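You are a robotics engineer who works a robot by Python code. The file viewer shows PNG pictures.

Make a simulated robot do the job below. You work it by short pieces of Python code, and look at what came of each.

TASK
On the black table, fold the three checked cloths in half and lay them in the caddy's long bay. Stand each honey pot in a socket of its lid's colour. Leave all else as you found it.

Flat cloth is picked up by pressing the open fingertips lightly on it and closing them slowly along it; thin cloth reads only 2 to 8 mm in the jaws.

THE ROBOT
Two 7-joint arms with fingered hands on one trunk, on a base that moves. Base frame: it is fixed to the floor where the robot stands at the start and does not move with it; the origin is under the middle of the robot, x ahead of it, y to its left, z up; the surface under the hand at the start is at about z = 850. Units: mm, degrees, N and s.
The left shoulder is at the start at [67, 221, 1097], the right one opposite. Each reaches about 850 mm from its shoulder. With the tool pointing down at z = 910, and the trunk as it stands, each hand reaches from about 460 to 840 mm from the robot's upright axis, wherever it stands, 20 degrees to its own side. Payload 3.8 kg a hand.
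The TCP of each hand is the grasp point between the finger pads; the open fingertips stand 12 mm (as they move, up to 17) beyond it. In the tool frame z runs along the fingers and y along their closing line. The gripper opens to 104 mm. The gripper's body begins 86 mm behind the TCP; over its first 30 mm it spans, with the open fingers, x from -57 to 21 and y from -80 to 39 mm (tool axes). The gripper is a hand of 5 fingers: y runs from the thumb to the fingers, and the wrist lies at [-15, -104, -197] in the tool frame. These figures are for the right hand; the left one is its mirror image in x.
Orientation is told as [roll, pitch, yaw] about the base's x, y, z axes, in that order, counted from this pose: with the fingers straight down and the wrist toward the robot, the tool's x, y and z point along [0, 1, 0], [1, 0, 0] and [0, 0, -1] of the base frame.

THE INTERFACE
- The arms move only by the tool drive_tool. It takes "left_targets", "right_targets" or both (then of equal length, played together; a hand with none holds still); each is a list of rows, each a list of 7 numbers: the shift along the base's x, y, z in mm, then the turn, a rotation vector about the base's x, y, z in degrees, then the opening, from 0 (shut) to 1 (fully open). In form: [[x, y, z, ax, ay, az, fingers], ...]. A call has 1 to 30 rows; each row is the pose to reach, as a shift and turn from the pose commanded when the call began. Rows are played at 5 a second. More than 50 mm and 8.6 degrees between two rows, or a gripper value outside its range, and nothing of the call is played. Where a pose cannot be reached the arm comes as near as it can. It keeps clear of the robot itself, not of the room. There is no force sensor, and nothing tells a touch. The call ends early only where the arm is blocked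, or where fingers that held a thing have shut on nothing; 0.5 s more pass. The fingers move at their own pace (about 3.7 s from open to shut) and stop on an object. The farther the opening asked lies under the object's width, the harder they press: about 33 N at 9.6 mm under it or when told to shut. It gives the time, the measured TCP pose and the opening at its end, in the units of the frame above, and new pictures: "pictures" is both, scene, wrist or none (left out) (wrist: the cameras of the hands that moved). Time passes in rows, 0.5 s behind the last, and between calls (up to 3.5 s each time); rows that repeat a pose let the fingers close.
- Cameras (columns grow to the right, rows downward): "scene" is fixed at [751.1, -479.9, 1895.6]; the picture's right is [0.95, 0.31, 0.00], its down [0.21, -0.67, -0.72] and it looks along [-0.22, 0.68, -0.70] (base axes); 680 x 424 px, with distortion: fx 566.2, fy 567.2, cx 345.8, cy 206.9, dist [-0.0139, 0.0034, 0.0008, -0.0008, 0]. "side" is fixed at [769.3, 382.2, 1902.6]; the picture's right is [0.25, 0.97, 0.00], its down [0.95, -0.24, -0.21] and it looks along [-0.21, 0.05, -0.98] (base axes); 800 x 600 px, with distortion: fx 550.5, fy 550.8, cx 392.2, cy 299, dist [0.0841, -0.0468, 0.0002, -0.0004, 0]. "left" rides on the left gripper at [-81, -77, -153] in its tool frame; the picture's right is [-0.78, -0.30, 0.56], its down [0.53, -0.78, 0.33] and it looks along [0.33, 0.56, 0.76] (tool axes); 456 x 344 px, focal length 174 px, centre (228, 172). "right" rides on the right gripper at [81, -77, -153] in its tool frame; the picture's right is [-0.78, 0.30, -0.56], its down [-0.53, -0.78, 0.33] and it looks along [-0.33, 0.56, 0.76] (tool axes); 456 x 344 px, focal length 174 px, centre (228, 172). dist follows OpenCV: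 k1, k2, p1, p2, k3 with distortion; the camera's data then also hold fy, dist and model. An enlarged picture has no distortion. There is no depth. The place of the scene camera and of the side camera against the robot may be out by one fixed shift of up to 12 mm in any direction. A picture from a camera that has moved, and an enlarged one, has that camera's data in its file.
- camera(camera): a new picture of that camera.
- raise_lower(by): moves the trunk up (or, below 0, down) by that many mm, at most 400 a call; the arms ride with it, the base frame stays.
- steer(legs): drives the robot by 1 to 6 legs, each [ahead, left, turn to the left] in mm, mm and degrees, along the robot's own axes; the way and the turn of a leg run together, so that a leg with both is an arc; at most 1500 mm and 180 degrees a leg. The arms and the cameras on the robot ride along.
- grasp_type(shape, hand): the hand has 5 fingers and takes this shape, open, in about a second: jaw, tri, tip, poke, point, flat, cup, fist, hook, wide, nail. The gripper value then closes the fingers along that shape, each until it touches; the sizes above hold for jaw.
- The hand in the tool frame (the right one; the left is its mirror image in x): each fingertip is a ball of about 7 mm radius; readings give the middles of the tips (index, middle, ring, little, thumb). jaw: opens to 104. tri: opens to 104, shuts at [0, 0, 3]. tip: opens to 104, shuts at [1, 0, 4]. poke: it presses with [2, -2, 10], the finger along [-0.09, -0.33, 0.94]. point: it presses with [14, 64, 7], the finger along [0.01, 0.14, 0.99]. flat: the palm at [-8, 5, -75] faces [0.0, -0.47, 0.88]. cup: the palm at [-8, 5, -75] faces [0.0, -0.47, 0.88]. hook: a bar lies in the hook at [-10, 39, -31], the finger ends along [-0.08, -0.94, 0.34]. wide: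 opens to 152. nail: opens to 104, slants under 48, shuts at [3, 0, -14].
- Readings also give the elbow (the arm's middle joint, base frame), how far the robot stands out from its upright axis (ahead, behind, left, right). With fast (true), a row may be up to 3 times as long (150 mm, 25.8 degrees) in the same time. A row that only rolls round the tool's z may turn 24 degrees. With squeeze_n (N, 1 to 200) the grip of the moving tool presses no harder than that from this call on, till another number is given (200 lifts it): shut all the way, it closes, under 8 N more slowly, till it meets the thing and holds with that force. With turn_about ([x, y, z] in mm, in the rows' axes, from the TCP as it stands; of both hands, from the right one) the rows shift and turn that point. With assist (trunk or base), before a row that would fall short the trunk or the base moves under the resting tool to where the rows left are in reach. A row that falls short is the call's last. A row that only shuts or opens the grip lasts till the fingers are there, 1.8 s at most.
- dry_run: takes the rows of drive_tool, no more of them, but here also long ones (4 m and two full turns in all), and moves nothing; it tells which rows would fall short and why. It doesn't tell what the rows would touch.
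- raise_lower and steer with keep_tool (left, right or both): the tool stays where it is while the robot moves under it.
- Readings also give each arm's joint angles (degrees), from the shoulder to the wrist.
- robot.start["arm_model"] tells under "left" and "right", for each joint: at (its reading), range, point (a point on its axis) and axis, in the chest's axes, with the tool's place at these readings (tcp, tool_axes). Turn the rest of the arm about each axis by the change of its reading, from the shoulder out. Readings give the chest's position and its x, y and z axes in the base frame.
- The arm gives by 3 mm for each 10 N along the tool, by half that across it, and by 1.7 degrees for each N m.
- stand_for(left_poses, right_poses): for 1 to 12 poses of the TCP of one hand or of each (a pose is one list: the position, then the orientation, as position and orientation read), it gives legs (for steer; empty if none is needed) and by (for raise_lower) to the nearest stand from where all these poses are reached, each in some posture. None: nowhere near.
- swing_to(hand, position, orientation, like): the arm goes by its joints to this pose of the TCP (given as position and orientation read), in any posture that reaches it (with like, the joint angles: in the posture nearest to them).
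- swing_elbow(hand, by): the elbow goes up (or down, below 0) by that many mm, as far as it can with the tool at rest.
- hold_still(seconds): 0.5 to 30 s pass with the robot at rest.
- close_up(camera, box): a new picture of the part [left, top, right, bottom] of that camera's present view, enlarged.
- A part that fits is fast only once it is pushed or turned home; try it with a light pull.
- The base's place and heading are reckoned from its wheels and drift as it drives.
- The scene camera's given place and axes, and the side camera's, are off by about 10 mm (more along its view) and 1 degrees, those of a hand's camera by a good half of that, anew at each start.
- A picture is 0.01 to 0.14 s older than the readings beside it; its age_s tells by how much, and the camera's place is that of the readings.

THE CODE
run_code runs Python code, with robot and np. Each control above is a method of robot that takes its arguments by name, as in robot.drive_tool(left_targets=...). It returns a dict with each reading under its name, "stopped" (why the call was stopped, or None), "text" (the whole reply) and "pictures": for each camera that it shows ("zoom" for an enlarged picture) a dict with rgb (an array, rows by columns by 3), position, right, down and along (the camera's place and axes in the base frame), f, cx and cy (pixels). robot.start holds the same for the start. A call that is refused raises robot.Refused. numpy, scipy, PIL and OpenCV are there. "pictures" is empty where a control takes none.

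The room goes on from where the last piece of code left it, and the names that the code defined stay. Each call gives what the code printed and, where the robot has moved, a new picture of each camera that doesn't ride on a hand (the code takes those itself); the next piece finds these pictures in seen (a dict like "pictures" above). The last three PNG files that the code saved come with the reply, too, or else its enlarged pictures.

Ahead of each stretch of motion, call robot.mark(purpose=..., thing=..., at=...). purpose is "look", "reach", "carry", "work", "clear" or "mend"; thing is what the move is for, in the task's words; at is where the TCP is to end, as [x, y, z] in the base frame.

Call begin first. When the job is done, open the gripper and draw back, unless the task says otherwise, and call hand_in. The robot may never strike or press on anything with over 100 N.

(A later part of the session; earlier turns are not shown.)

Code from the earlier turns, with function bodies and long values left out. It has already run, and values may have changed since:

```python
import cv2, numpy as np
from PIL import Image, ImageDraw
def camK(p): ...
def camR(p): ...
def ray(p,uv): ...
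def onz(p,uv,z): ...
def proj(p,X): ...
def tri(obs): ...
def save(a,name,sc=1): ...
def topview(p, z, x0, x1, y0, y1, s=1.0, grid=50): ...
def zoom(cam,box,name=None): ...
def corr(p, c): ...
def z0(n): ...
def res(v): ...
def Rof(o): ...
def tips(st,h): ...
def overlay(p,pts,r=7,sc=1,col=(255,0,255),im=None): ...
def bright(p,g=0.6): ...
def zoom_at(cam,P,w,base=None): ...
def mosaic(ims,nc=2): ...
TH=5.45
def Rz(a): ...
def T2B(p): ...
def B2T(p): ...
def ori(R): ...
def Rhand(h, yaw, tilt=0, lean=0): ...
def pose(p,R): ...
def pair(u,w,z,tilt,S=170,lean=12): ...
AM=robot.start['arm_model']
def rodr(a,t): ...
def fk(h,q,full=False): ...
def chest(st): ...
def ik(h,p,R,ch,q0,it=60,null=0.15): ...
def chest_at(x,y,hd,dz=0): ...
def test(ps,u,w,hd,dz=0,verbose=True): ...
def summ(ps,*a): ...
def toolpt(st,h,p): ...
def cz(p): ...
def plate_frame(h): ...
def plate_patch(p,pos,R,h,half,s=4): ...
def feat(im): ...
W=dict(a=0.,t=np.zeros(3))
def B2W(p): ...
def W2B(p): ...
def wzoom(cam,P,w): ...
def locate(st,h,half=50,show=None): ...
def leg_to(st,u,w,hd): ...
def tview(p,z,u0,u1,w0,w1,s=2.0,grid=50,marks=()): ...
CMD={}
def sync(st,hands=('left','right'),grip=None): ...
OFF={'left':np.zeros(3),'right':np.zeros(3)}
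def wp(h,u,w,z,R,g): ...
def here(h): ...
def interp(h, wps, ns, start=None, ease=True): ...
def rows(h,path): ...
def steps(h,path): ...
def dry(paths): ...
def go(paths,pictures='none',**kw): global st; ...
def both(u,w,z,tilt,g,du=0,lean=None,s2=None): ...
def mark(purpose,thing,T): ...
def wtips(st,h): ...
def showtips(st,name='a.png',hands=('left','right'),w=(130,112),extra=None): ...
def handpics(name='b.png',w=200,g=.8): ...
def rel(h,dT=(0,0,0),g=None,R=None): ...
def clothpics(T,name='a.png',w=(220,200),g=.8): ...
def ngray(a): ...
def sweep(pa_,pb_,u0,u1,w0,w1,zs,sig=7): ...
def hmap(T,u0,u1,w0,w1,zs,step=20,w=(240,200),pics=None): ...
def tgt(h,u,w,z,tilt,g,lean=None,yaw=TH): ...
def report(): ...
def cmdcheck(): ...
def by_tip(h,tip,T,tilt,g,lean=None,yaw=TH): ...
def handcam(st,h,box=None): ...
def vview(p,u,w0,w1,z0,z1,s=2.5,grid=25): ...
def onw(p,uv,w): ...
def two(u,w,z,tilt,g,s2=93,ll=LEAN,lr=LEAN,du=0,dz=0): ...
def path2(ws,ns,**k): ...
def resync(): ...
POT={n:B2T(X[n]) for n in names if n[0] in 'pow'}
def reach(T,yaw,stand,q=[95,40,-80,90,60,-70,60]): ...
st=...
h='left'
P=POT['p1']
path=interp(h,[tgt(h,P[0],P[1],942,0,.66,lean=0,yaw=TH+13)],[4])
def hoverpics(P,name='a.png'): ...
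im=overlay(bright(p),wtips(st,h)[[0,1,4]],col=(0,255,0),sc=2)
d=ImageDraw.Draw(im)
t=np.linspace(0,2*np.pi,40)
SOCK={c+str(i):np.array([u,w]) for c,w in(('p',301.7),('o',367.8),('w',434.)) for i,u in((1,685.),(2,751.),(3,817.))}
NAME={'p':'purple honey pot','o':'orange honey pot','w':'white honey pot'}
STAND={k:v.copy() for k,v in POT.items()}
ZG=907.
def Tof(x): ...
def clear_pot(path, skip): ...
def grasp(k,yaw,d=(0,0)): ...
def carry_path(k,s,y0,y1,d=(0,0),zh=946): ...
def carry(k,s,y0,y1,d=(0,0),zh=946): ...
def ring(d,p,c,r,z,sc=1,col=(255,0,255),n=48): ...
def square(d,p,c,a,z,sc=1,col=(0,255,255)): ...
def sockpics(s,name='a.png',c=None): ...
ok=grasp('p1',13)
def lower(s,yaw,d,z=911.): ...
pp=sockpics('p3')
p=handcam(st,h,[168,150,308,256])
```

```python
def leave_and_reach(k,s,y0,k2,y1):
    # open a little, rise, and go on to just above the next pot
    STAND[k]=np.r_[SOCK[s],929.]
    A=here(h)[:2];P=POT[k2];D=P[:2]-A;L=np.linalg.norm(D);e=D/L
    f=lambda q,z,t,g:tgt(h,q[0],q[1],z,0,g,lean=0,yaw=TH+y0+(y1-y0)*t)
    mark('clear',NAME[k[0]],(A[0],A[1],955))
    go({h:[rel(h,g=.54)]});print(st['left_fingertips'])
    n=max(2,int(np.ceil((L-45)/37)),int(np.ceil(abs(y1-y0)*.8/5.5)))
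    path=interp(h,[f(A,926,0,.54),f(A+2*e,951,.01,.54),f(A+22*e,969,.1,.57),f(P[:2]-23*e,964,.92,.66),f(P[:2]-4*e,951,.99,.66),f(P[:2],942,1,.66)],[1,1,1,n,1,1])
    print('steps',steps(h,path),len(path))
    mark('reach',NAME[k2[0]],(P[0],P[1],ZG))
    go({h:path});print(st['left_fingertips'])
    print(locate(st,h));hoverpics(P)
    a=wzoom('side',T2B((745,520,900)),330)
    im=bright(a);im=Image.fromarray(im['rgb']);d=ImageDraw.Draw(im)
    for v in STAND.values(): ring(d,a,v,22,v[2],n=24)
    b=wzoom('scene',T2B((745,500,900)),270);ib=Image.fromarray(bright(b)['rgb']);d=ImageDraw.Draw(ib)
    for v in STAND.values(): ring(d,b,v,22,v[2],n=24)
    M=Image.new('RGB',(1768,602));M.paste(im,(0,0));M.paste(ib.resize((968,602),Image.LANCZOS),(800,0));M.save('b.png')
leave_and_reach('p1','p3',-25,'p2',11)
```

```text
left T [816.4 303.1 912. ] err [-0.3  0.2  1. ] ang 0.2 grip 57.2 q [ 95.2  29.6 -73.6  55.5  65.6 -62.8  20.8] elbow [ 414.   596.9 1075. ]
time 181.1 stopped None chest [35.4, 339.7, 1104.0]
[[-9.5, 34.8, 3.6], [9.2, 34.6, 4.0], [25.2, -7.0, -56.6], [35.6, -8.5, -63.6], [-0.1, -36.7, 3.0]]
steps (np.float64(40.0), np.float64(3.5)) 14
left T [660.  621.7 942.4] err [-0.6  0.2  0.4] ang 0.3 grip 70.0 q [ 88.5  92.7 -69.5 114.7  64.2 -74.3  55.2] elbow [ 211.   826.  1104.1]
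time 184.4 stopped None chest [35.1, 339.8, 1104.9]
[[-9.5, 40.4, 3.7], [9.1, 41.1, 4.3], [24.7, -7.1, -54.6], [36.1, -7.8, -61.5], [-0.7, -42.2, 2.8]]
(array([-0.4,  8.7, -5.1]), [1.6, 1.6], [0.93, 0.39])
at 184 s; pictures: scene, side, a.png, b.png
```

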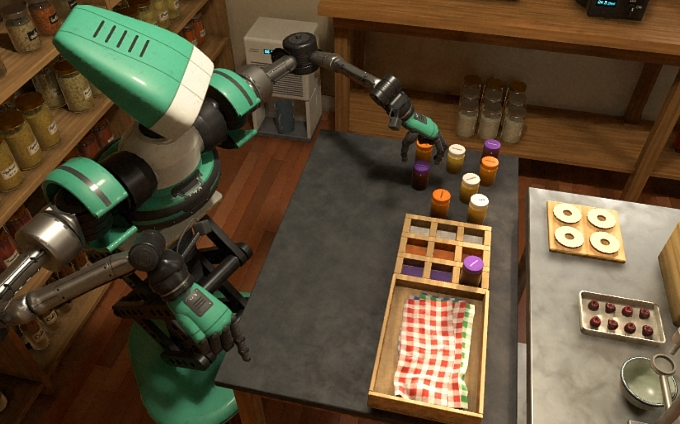

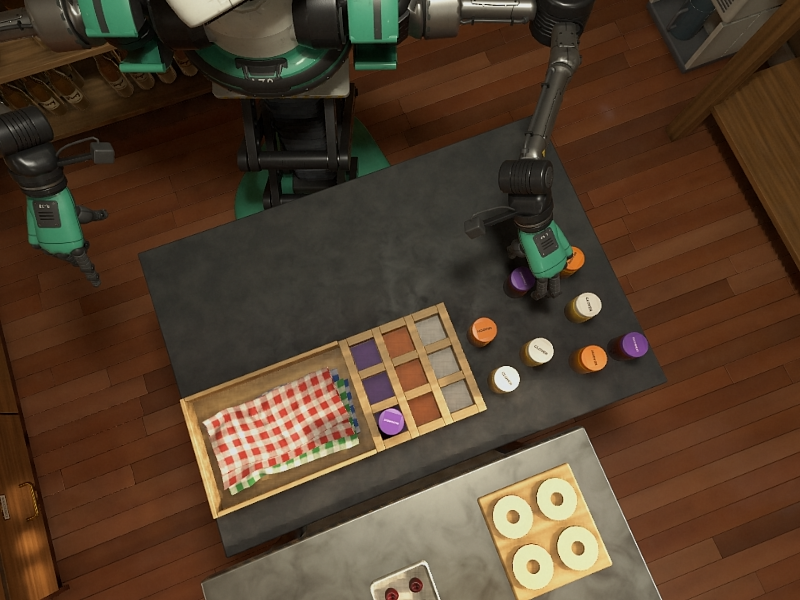

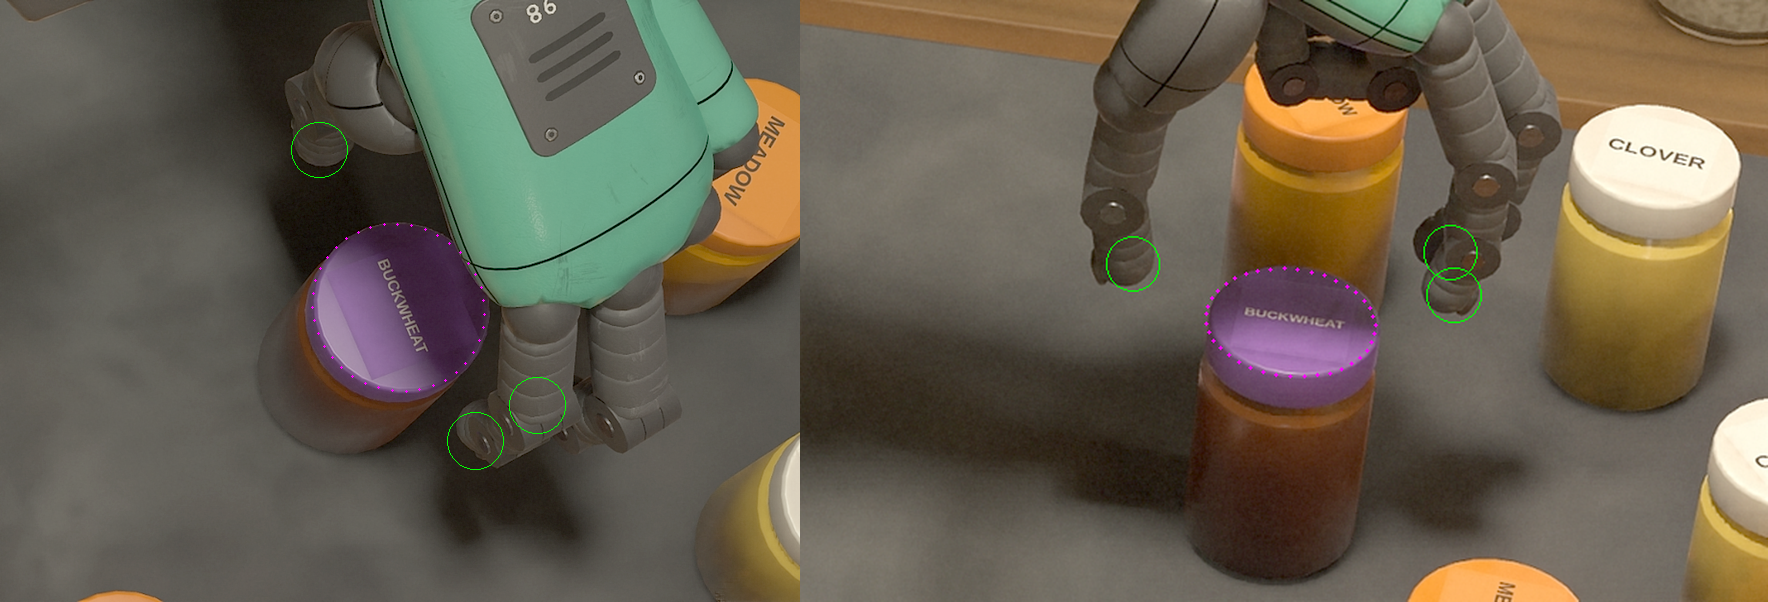

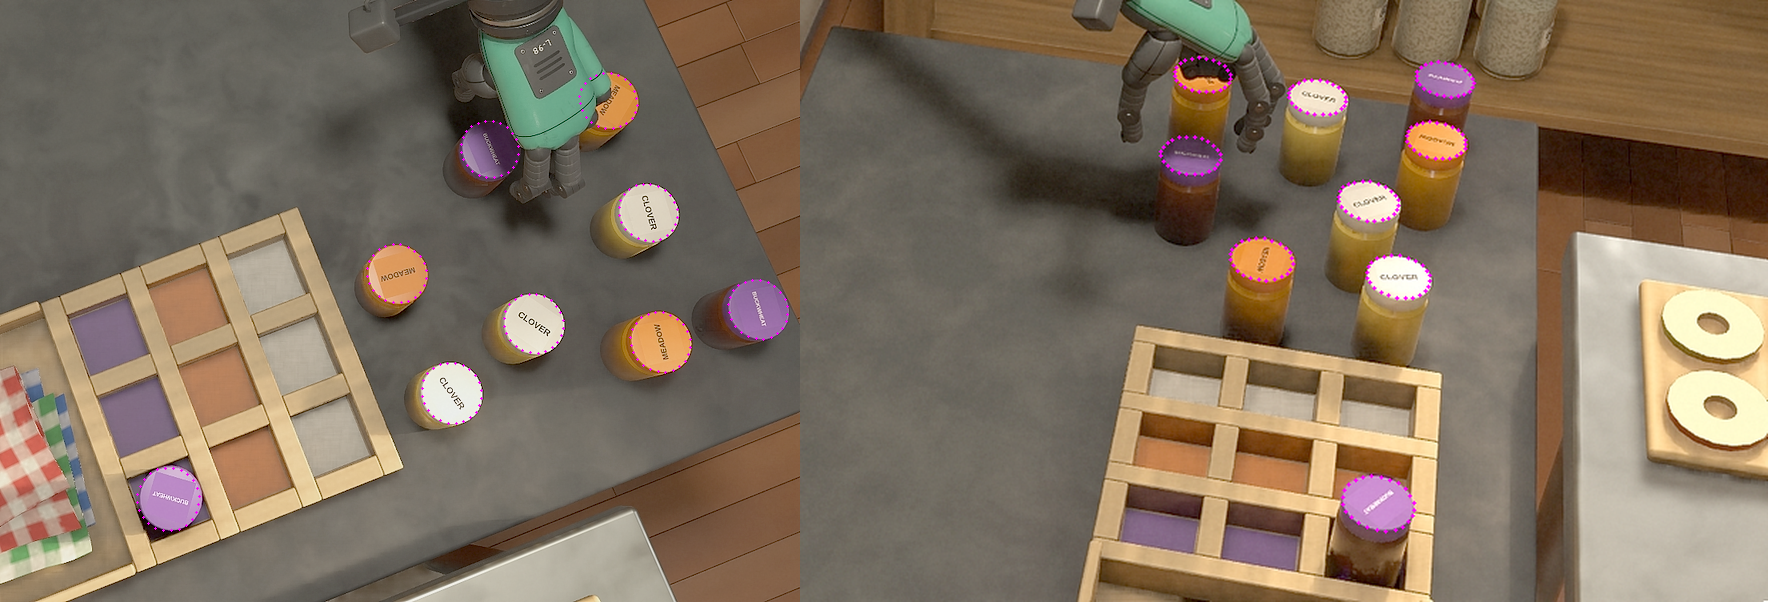

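```python
Pw=wtips(st,h)[[0,1]].mean(0)+[0,0,15]
za=wzoom('side',Pw,60);zb=wzoom('scene',Pw,70)
def gridim(p,sc=1,g=.6):
    im=Image.fromarray(bright(p,g)['rgb']);im=im.resize((int(im.width*sc),int(im.height*sc)),Image.LANCZOS);d=ImageDraw.Draw(im,'RGBA')
    for x in range(0,p['rgb'].shape[1],50): d.line([(x*sc,0),(x*sc,im.height)],fill=(0,255,255,50));d.text((x*sc+2,2),str(x),fill=(255,255,0))
    for y in range(0,p['rgb'].shape[0],50): d.line([(0,y*sc),(im.width,y*sc)],fill=(0,255,255,50));d.text((2,y*sc+2),str(y),fill=(255,255,0))
    return im
print(za['rgb'].shape,zb['rgb'].shape,pp[1]['rgb'].shape)
gridim(za,1.3).save('a.png');gridim(zb,1.6).save('b.png');gridim(pp[1],1.8).save('c.png')
```

```text
(602, 800, 3) (423, 680, 3) (423, 680, 3)
at 184 s; pictures: a.png, b.png, c.png
```

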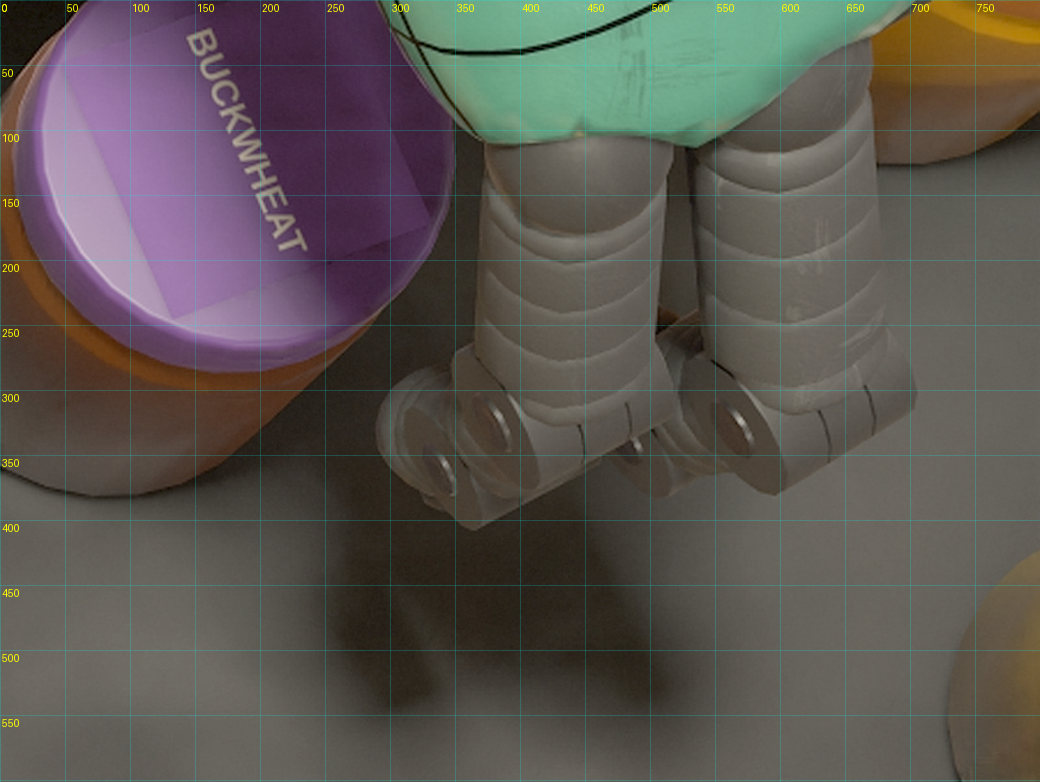

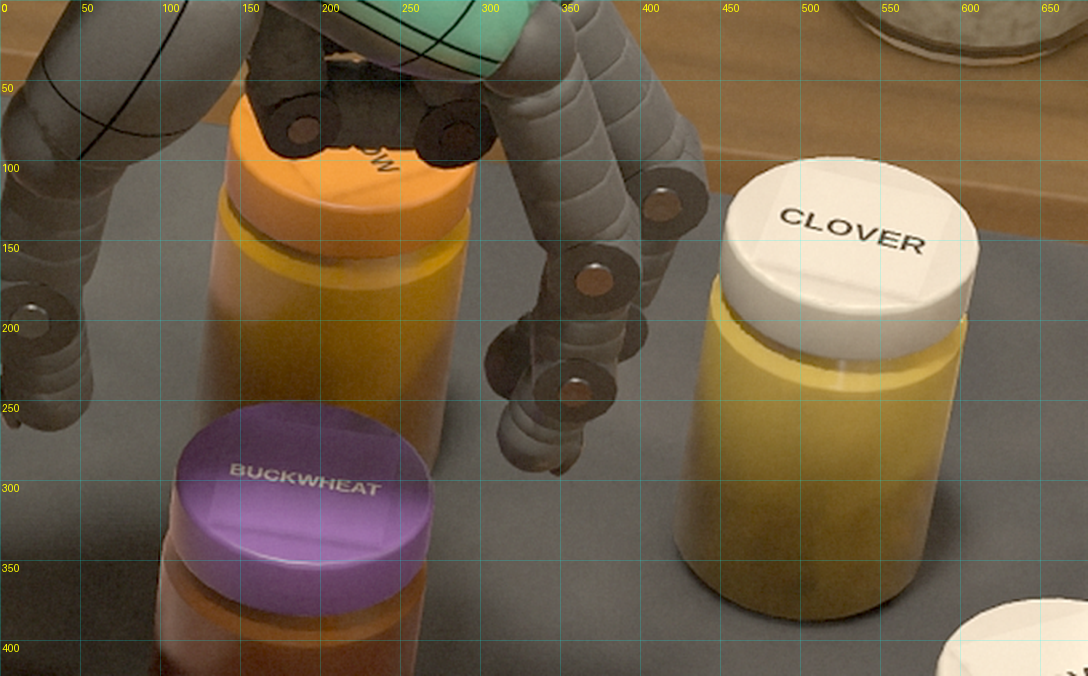

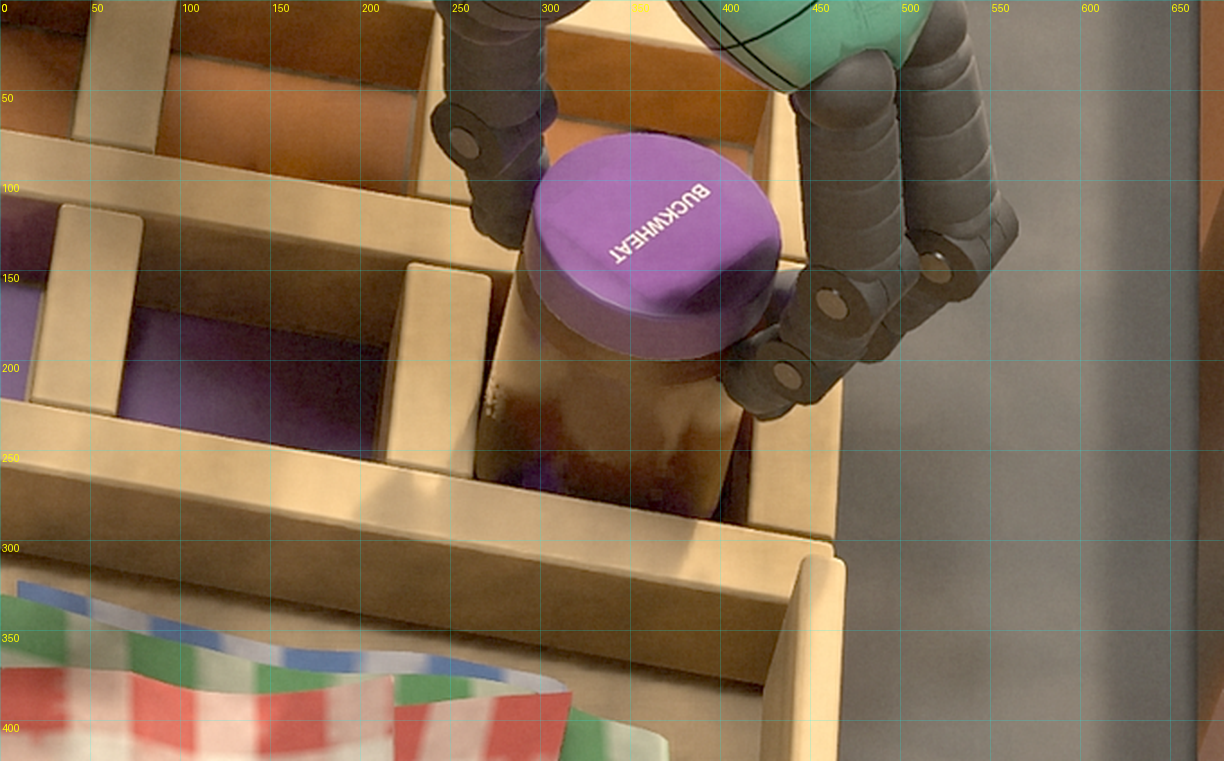

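```python
Rn=Rz(W['a'])@Rof(st['left_orientation']);pn=B2W(st['left_position'])+T2B(OFF[h]+[-1.5,.5,0])
J={}
for n_,a_,b_ in(('iPIP',(378.5,325.4),(371,175)),('iDIP',(338.5,361.5),(360,245)),('mPIP',(565,329),(413,127.5))):
    X,e=tri([(za,a_),(zb,b_)]);J[n_]=Rn.T@(X-pn);print(n_,J[n_],e)
def onx(p,uv,R,pos,x):
    v=R.T@ray(p,uv)[0];o=R.T@(p['position']-pos);return o+v*(x-o[0])/v[0]
print('thumb IP open',onx(zb,(30/1.6,320/1.6),Rn,pn,-9))
Rc=Rhand(h,TH-25,0,0);pc=T2B((816.7,303.2,914.7))
for n_,uv,x in(('iPIP',(832,302),J['iPIP'][0]),('iDIP',(788,375),J['iDIP'][0]),('mPIP',(935,267),J['mPIP'][0]),('tIP',(463,143),-9)):
    print('closed',n_,onx(pp[1],np.array(uv)/1.8,Rc,pc,x))
```

```text
iPIP [-16.   43.7 -36.8] [0.4, 0.4]
iDIP [-14.4  44.  -11.6] [0.4, 0.4]
mPIP [  4.   56.8 -37.7] [0.3, 0.3]
thumb IP open [ -9.  -48.3 -19.8]
closed iPIP [-16.   39.1 -35.2]
closed iDIP [-14.4  34.6 -10.1]
closed mPIP [  4.   49.3 -33.4]
closed tIP [ -9.  -35.9 -18.3]
at 184 s; pictures: none, as the robot has not moved
```

```python
ch=(np.array(st['chest position']),np.array(st['chest axes']).T)
print(np.array(AM['left']['range']).T)
q0=[95.4,29.5,-73.6,55.2,65.7,-62.8,20.7]
x=tgt(h,816.7,303.2,914.7,0,0,lean=0,yaw=TH-25);print(ik(h,x[0],x[1],ch,q0)[:3])
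for s,S in SOCK.items():
    for z in(914,1000):
        x=tgt(h,S[0],S[1],z,0,0,lean=0,yaw=TH-47);q,e,m,el=ik(h,x[0],x[1],ch,q0)
        print(s,z,np.round(q),round(e,1),round(m,1),np.round(el))
for s in('p2','p1','o3','o1','w3','w1'):
    S=SOCK[s]
    pa=interp(h,[tgt(h,660,621,1000,0,.6,lean=0,yaw=TH+11),tgt(h,S[0],S[1],995,0,.6,lean=0,yaw=TH-47),tgt(h,S[0],S[1],914,0,.6,lean=0,yaw=TH-47)],[2,12,3])
    r=robot.dry_run(left_targets=rows(h,pa));print(s,r['text'].split('\n')[0])
```

```text
[[ -66.  -23. -147.    2. -164. -115. -172.]
 [ 170.  147.  147.  144.  164.  115.  172.]]
(array([ 93.5,  28.9, -69.6,  55.2,  62.7, -64.2,  19.9]), np.float64(1.6916338751429855e-13), np.float64(50.78850930658771))
p1 914 [ 88.  48. -69.  93.  72. -65.  16.] 0.0 49.9 [ 379.  688. 1057.]
p1 1000 [ 99.  47. -69.  90.  79. -73.  15.] 0.0 42.2 [ 387.  679. 1097.]
p2 914 [ 89.  40. -67.  73.  75. -64.   3.] 0.0 50.6 [ 398.  648. 1057.]
p2 1000 [ 99.  38. -67.  70.  79. -72.   2.] 0.0 42.9 [ 404.  638. 1098.]
p3 914 [ 93.  26. -63.  44.  77. -64. -14.] 0.0 42.4 [ 416.  580. 1069.]
p3 1000 [102.  23. -63.  38.  78. -71. -15.] 0.0 36.2 [ 418.  564. 1115.]
o1 914 [ 85.  59. -67.  98.  77. -64.  10.] 0.0 46.3 [ 348.  733. 1060.]
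o1 1000 [ 97.  57. -67.  95.  83. -73.   9.] 0.0 42.3 [ 358.  724. 1093.]
o2 914 [ 87.  49. -65.  78.  79. -64.  -2.] 0.0 50.7 [ 376.  693. 1057.]
o2 1000 [ 98.  47. -66.  75.  83. -73.  -2.] 0.0 42.3 [ 385.  683. 1094.]
o3 914 [ 91.  36. -62.  52.  80. -65. -17.] 0.0 49.8 [ 404.  631. 1063.]
o3 1000 [100.  33. -63.  47.  81. -73. -17.] 0.0 42.0 [ 410.  618. 1106.]
w1 914 [ 82.  68. -64. 100.  83. -62.   2.] 0.0 44.2 [ 314.  768. 1066.]
w1 1000 [ 94.  66. -64.  97.  88. -73.   2.] 0.0 42.4 [ 326.  759. 1091.]
w2 914 [ 85.  58. -63.  81.  84. -64.  -9.] 0.0 50.8 [ 351.  729. 1058.]
w2 1000 [ 96.  56. -64.  77.  87. -74.  -8.] 0.0 41.5 [ 362.  720. 1092.]
w3 914 [ 89.  44. -61.  55.  84. -67. -22.] 0.0 48.5 [ 389.  669. 1061.]
w3 1000 [ 99.  41. -62.  50.  85. -75. -22.] 0.0 40.3 [ 397.  657. 1102.]
p2 every row is in reach
p1 every row is in reach
o3 every row is in reach
o1 every row is in reach
w3 every row is in reach
w1 every row is in reach
at 184 s; pictures: scene, side
```

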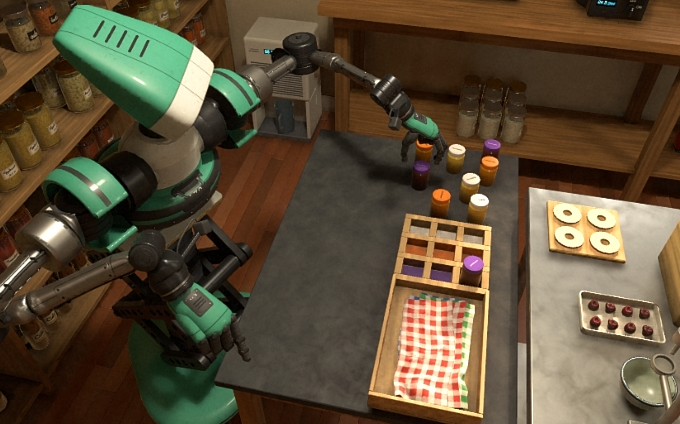

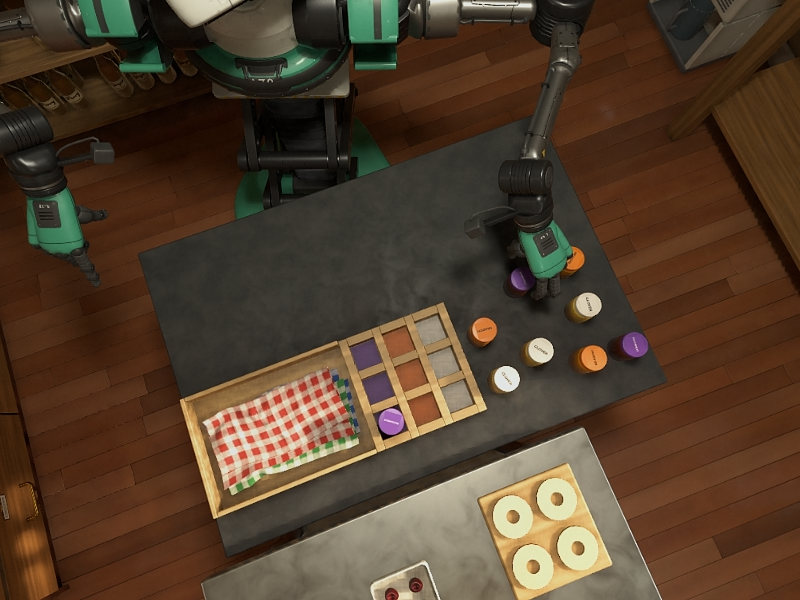

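```python
def clear_hand(c,yaw,skip,stand=None):
    y=np.radians(yaw);ey=np.array([np.cos(y),np.sin(y)]);ex=np.array([-np.sin(y),np.cos(y)]);m=(99,None)
    for k,v in (stand or STAND).items():
        if k==skip: continue
        r=v[:2]-c[:2];a,b=r@ex,r@ey
        for x0,x1,y0,y1 in((-15,1,33,52),(2,19,33,57),(-9,9,-56,-34)):
            g=np.hypot(max(x0-a,0,a-x1),max(y0-b,0,b-y1))-22
            if g<m[0]: m=(round(float(g),1),k)
    return m
S_=dict(STAND)
for k in('p2','p3','o3','o2','o1','w3','w2','w1'):
    print(k,[(y,clear_hand(POT[k],y,k,S_)[0]) for y in range(-45,31,15)]);S_.pop(k)
YS=-47
ok=grasp('p2',11,d=(1.3,-.5))
if ok:
    pa=carry_path('p2','p2',11,YS,d=(0,.5));print(steps(h,pa),clear_pot(pa,'p2'))
    if steps(h,pa)[0]<50 and steps(h,pa)[1]<8.6 and clear_pot(pa,'p2')[0]>7:
        carry('p2','p2',11,YS,d=(0,.5))
        print(locate(st,h));pp=sockpics('p2')
        p=handcam(st,h,[168,150,308,256]);save(bright(p)['rgb'],'b.png',2)
```

```text
p2 [(-45, 40.2), (-30, 46.7), (-15, 54.7), (0, 57.1), (15, 47.6), (30, 44.6)]
p3 [(-45, 20.8), (-30, 32.5), (-15, 41.5), (0, 31.8), (15, 27.1), (30, 27.5)]
o3 [(-45, 29.7), (-30, 17.9), (-15, 13.6), (0, 16.6), (15, 19.7), (30, 22.1)]
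o2 [(-45, 24.0), (-30, 18.9), (-15, 19.2), (0, 21.0), (15, 30.3), (30, 24.4)]
o1 [(-45, 18.8), (-30, 9.4), (-15, 10.1), (0, 12.5), (15, 14.6), (30, 21.1)]
w3 [(-45, 9.7), (-30, 22.8), (-15, 36.5), (0, 46.2), (15, 50.5), (30, 40.6)]
w2 [(-45, 48.0), (-30, 57.0), (-15, 69.7), (0, 83.8), (15, 92.4), (30, 82.7)]
w1 [(-45, 99), (-30, 99), (-15, 99), (0, 99), (15, 99), (30, 99)]
left T [661.4 621.6 907.6] err [-0.5  0.7  0.6] ang 0.2 grip 39.2 q [ 85.   93.2 -72.2 115.2  60.7 -69.1  58.1] elbow [ 209.   826.1 1102.9]
time 186.9 stopped None chest [34.9, 340.0, 1104.9]
[[-9.1, 28.2, 4.1], [8.7, 26.5, 4.3], [25.7, -7.9, -60.6], [36.1, -7.5, -65.8], [0.1, -26.7, 3.2]]
(np.float64(40.3), np.float64(5.3)) (np.float64(22.0), 'p1')
steps (np.float64(40.3), np.float64(5.3)) gap (np.float64(22.0), 'p1') 16
left T [750.5 302.3 947. ] err [-0.5  0.1  1. ] ang 0.2 grip 35.6 q [ 94.4  39.6 -69.7  72.8  77.7 -66.6   3.6] elbow [ 399.9  647.1 1077.9]
time 190.6 stopped None chest [35.1, 339.6, 1105.4]
[[-8.9, 27.5, 3.6], [8.7, 25.6, 3.9], [25.2, -3.6, -66.7], [36.9, -5.1, -70.1], [0.1, -26.7, 3.2]]
(array([ 2. ,  7.8, -3.5]), [0.1, 0.1], [0.91, 0.94])
at 191 s; pictures: scene, side, a.png, b.png
```

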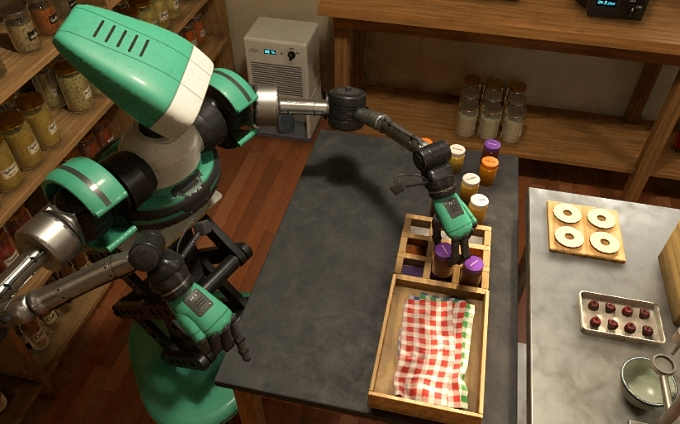

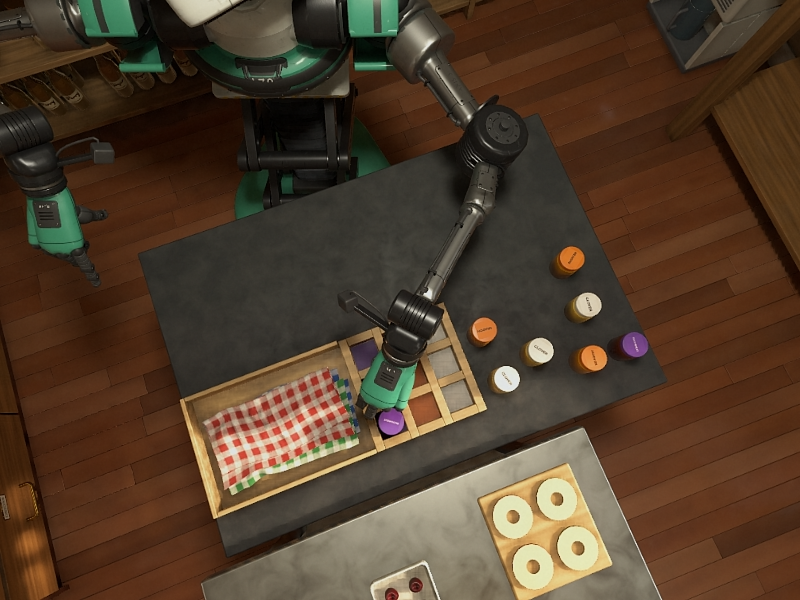

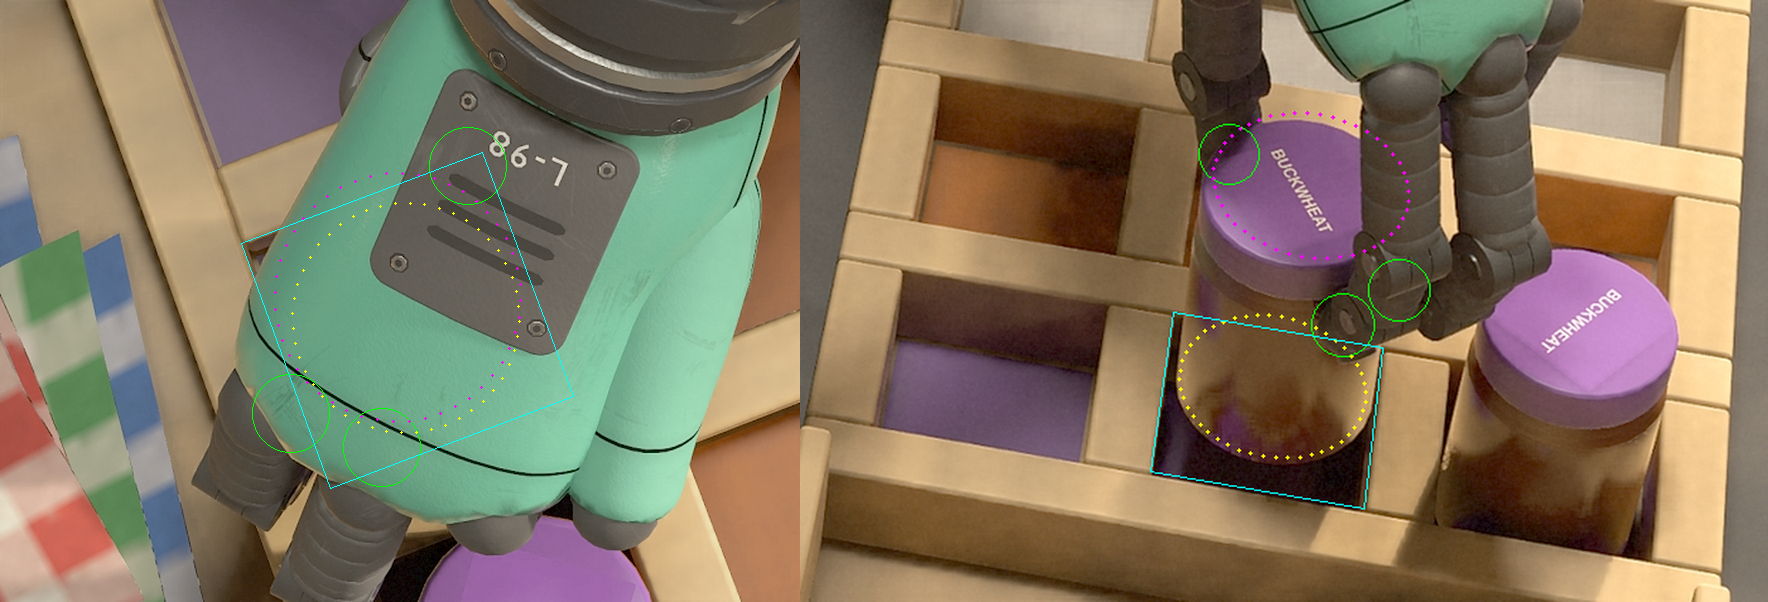

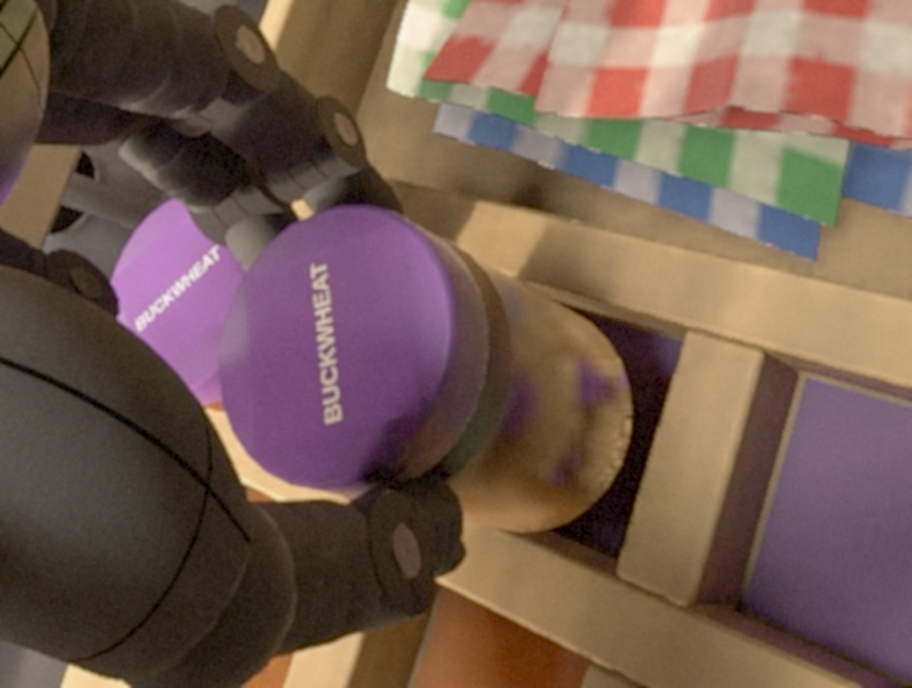

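```python
def seat(s,d,z=914.):
    lower(s,YS,np.array(d),z)
    e=np.array(st['left_position'])-CMD[h][0]
    return (not st['stopped']) and e[2]<3.5 and np.hypot(*e[:2])<2.5
for k,y in(('p3',15),('o2',13),('o1',20),('o3',0),('w1',5),('w2',-5),('w3',-10)):
    for z in(907,1002):
        x=tgt(h,POT[k][0],POT[k][1],z,0,0,lean=0,yaw=TH+y);q,e,m,el=ik(h,x[0],x[1],ch,q0);print(k,z,np.round(q),round(e,1),round(m,1))
if seat('p2',(.5,1.)):
    leave_and_reach('p2','p2',YS,'p3',15)
else: pp=sockpics('p2')
```

```text
p3 907 [ 90.  62. -65.  45.  65. -61.  18.] 0.0 43.4
p3 1002 [103.  58. -65.  39.  61. -71.  12.] 0.0 37.1
o2 907 [ 89.  63. -67.  59.  61. -64.  30.] 0.0 50.9
o2 1002 [101.  60. -68.  54.  61. -74.  24.] 0.0 40.9
o1 907 [ 78. 102. -69. 110.  65. -64.  55.] 0.0 34.4
o1 1002 [ 87.  99. -60. 106.  70. -79.  47.] 0.0 35.9
o3 907 [ 86.  72. -71. 101.  58. -71.  51.] 0.0 42.6
o3 1002 [100.  70. -71.  98.  65. -82.  46.] 0.0 33.4
w1 907 [ 81.  86. -66.  86.  72. -59.  28.] 0.0 55.5
w1 1002 [ 94.  83. -64.  82.  72. -74.  23.] 0.0 40.9
w2 907 [ 85.  69. -67.  79.  68. -63.  25.] 0.0 52.2
w2 1002 [ 98.  66. -67.  75.  70. -74.  21.] 0.0 40.8
w3 907 [ 88.  57. -68.  71.  65. -64.  23.] 0.0 51.2
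w3 1002 [100.  55. -68.  67.  68. -74.  20.] 0.0 41.4
left T [751.1 303.4 917.3] err [-0.5  0.6  3.3] ang 0.3 grip 35.6 q [ 91.1  40.1 -69.9  73.2  76.4 -63.5   3.5] elbow [ 397.9  650.  1065.2]
time 191.8 stopped None chest [34.3, 339.9, 1105.5]
[[-8.9, 27.5, 3.6], [8.7, 25.6, 3.9], [25.2, -3.6, -66.7], [36.9, -5.1, -70.1], [0.1, -26.7, 3.2]]
left T [751.1 303.  915.4] err [-0.4  0.2  1.4] ang 0.3 grip 56.8 q [ 91.   40.1 -70.   73.3  76.3 -63.4   3.6] elbow [ 398.   650.1 1063.8]
time 193.3 stopped None chest [34.7, 339.8, 1105.4]
[[-8.3, 35.5, 3.7], [9.2, 34.6, 4.2], [25.3, -6.2, -58.7], [36.8, -6.5, -64.5], [-0.1, -36.9, 3.1]]
steps (np.float64(40.8), np.float64(5.6)) 17
left T [842.7 759.6 943.2] err [-0.1  0.5  1.2] ang 0.3 grip 70.0 q [ 95.4  62.1 -67.3  44.7  65.4 -64.3  16.8] elbow [ 339.9  745.  1093.1]
time 197.2 stopped None chest [34.6, 339.9, 1106.2]
[[-8.0, 41.2, 4.1], [8.7, 41.4, 5.1], [24.5, -7.2, -55.1], [37.3, -7.7, -62.3], [-0.4, -41.0, 3.7]]
(array([-2.4, 13. , -7.4]), [2.4, 2.4], [0.83, 0.31])
at 197 s; pictures: scene, side, a.png, b.png
```

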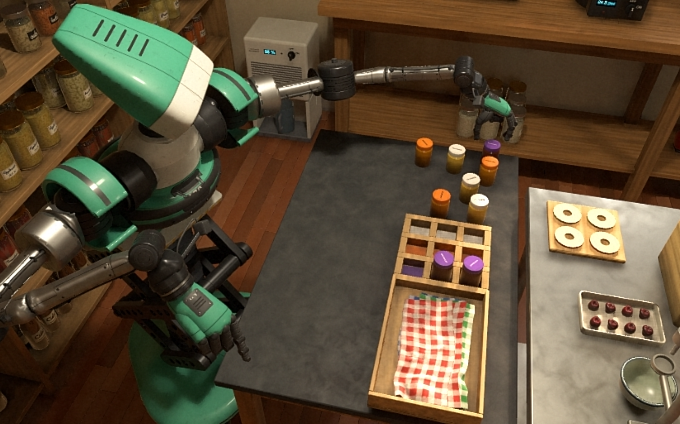

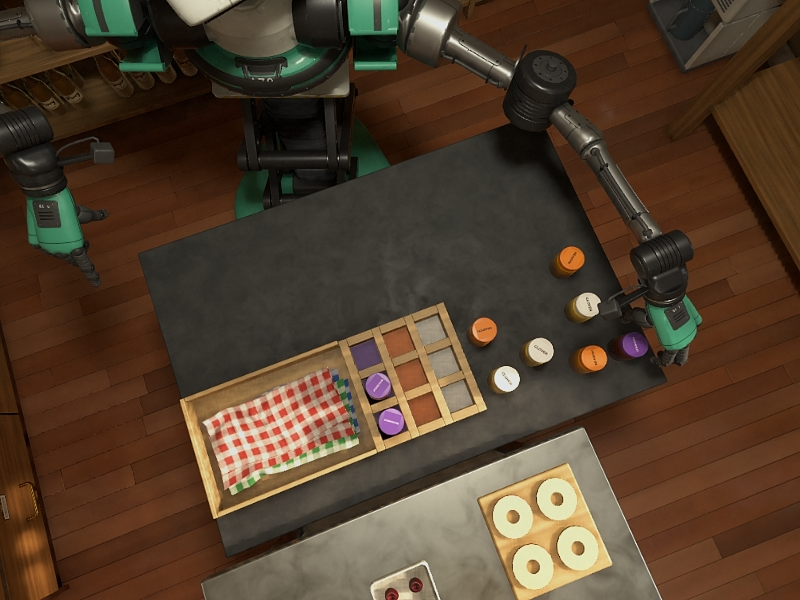

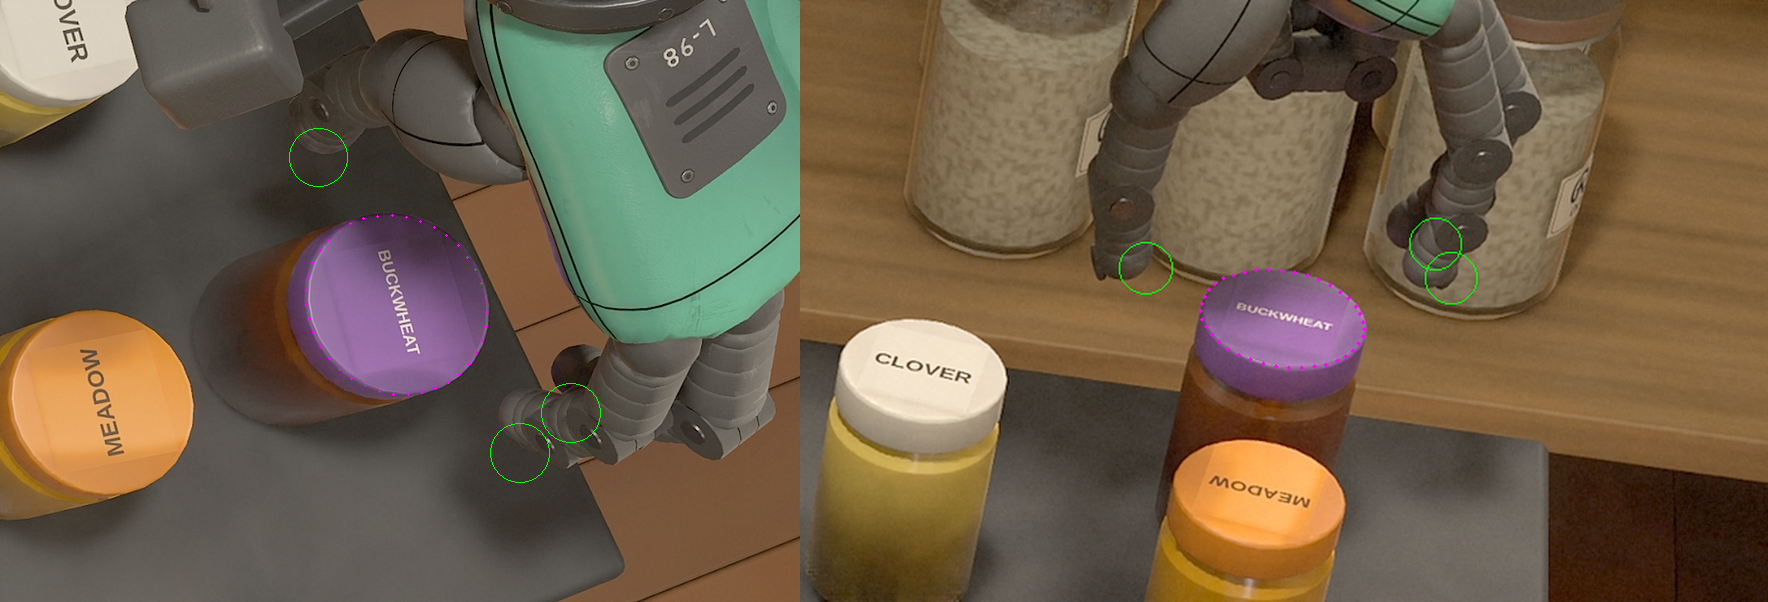

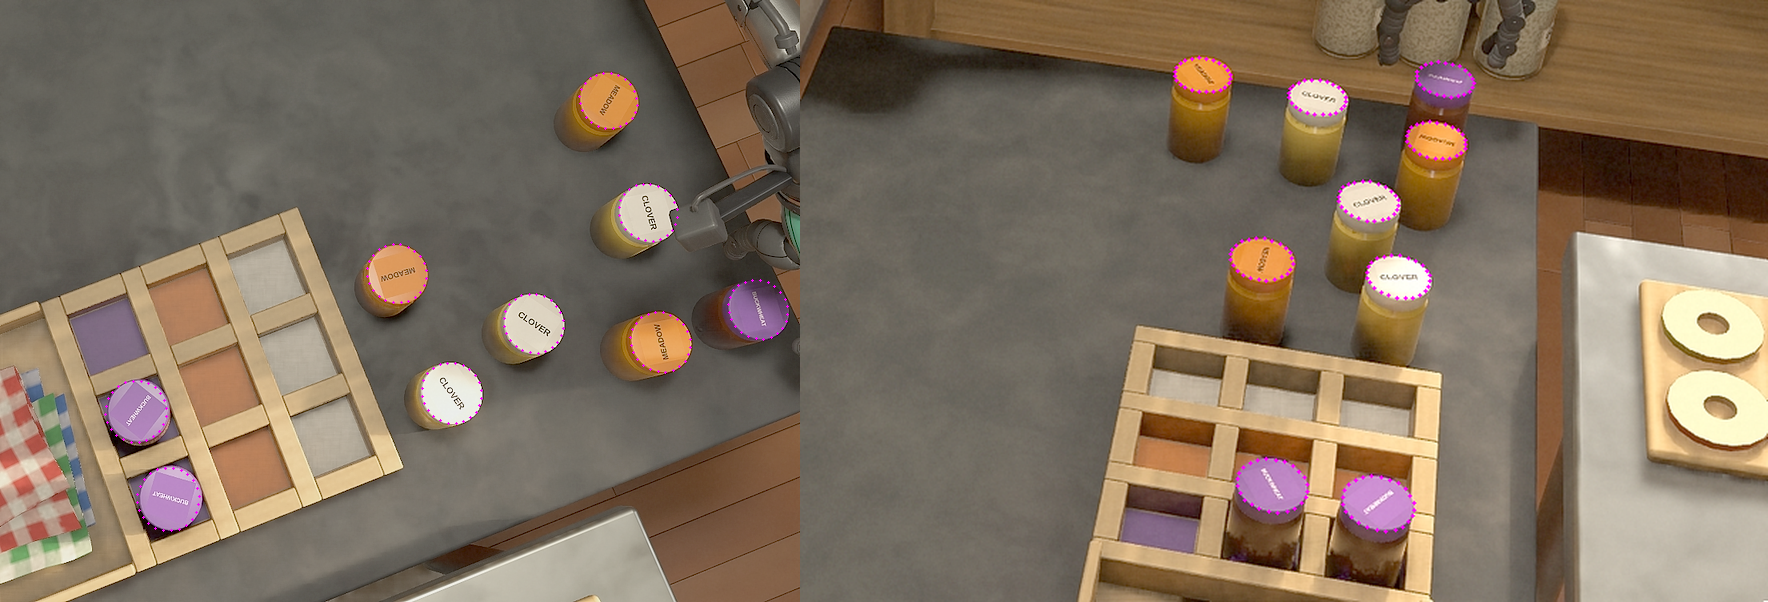

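```python
def tipoff(P,th,ix):
    a=wzoom('side',T2B((P[0],P[1],925)),110);b=wzoom('scene',T2B((P[0],P[1],925)),95);t=wtips(st,h);out=[]
    for i,o in((4,th),(0,ix)):
        if o is None: continue
        X,e=tri([(a,o[:2]),(b,(np.array(o[2:])-[800,0])*680/968)]);d=B2T(X)-B2T(t[i]);print(i,d,e);out.append(d)
    return np.mean(out,0)
print(tipoff(POT['p3'],(319,125,1124,257),(528,418,1430,263)))
def handcheck(P,name='b.png',extra=(0,0,0)):
    p=handcam(st,h,[168,150,308,256])
    im=overlay(bright(p),wtips(st,h)[[0,1,4]],col=(0,255,0),sc=2);d=ImageDraw.Draw(im)
    ring(d,p,P[:2]-np.array(extra[:2]),22,P[2]-extra[2],sc=2);im.save(name)
handcheck(POT['p3'],extra=(-6.7,3,0))
```

```text
4 [-6.7  3.4  0.2] [0.6, 0.6]
0 [-6.4  5.1  0.4] [0.5, 0.5]
[-6.5  4.3  0.3]
at 197 s; pictures: b.png
```

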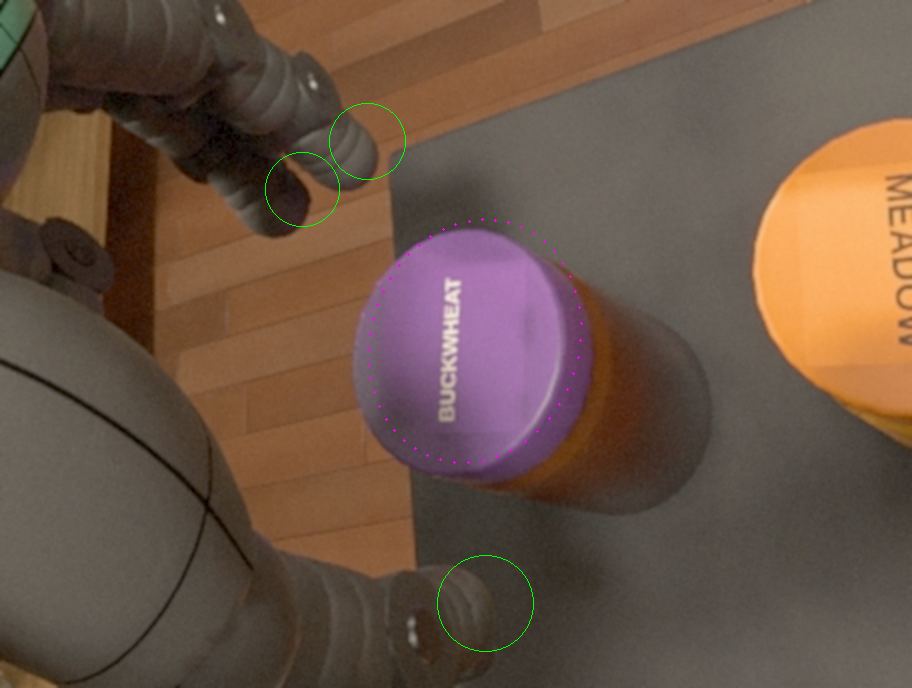

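```python
def grasp(k,yaw,d=(0,0),dz=0):
    P=POT[k]
    f=lambda z,g,t=1:tgt(h,P[0]+t*d[0],P[1]+t*d[1],z,0,g,lean=0,yaw=TH+yaw)
    path=[f(934,.64,.85),f(917+dz,.6),f(ZG+dz,.56)]
    path.append((path[-1][0],path[-1][1],0.))
    go({h:path},squeeze_n=15);print(st['left_fingertips'])
    return 34<st['left_grip_width']<48 and not st['stopped']
def pick_and_bring(k,yaw,d,s,ds=(0,.8),dz=0):
    global pp
    if not grasp(k,yaw,d,dz): print('no grip');hoverpics(POT[k]);return
    pa=carry_path(k,s,yaw,YS,d=ds);a,b=steps(h,pa);g=clear_pot(pa,k)
    r=robot.dry_run(left_targets=rows(h,pa))['text'].split('\n')[0]
    if not(a<50 and b<8.6 and g[0]>7 and r.startswith('every row')): print('held back',a,b,g,r);return
    carry(k,s,yaw,YS,d=ds)
    print(locate(st,h));pp=sockpics(s)
    p=handcam(st,h,[168,150,308,256]);save(bright(p)['rgb'],'b.png',2)
pick_and_bring('p3',15,(6.3,-4.),'p1',dz=-1)
```

```text
left T [849.  755.4 907.5] err [-0.2  0.3  1.5] ang 0.3 grip 38.0 q [ 91.4  60.5 -66.9  42.7  65.9 -60.2  17.1] elbow [ 345.1  739.  1080.9]
time 199.9 stopped None chest [34.5, 339.9, 1106.2]
[[-8.8, 27.1, 4.2], [7.3, 25.1, 4.4], [24.9, -7.5, -59.8], [36.0, -6.9, -66.1], [-0.3, -27.3, 2.6]]
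steps (np.float64(41.3), np.float64(5.6)) gap (np.float64(17.1), 'o2') 19
left T [684.6 302.5 946.6] err [-0.4 -0.   0.6] ang 0.3 grip 36.8 q [ 92.5  48.2 -70.2  92.6  74.8 -67.6  16.1] elbow [ 381.2  687.  1075. ]
time 204.3 stopped None chest [34.9, 339.8, 1105.7]
[[-9.8, 26.0, 4.7], [8.4, 25.0, 4.4], [25.6, -4.1, -66.0], [36.4, -6.0, -71.1], [-0.3, -27.3, 2.6]]
(array([ 2.4,  6.7, -3.6]), [0.1, 0.1], [0.92, 0.94])
at 204 s; pictures: scene, side, a.png, b.png
```

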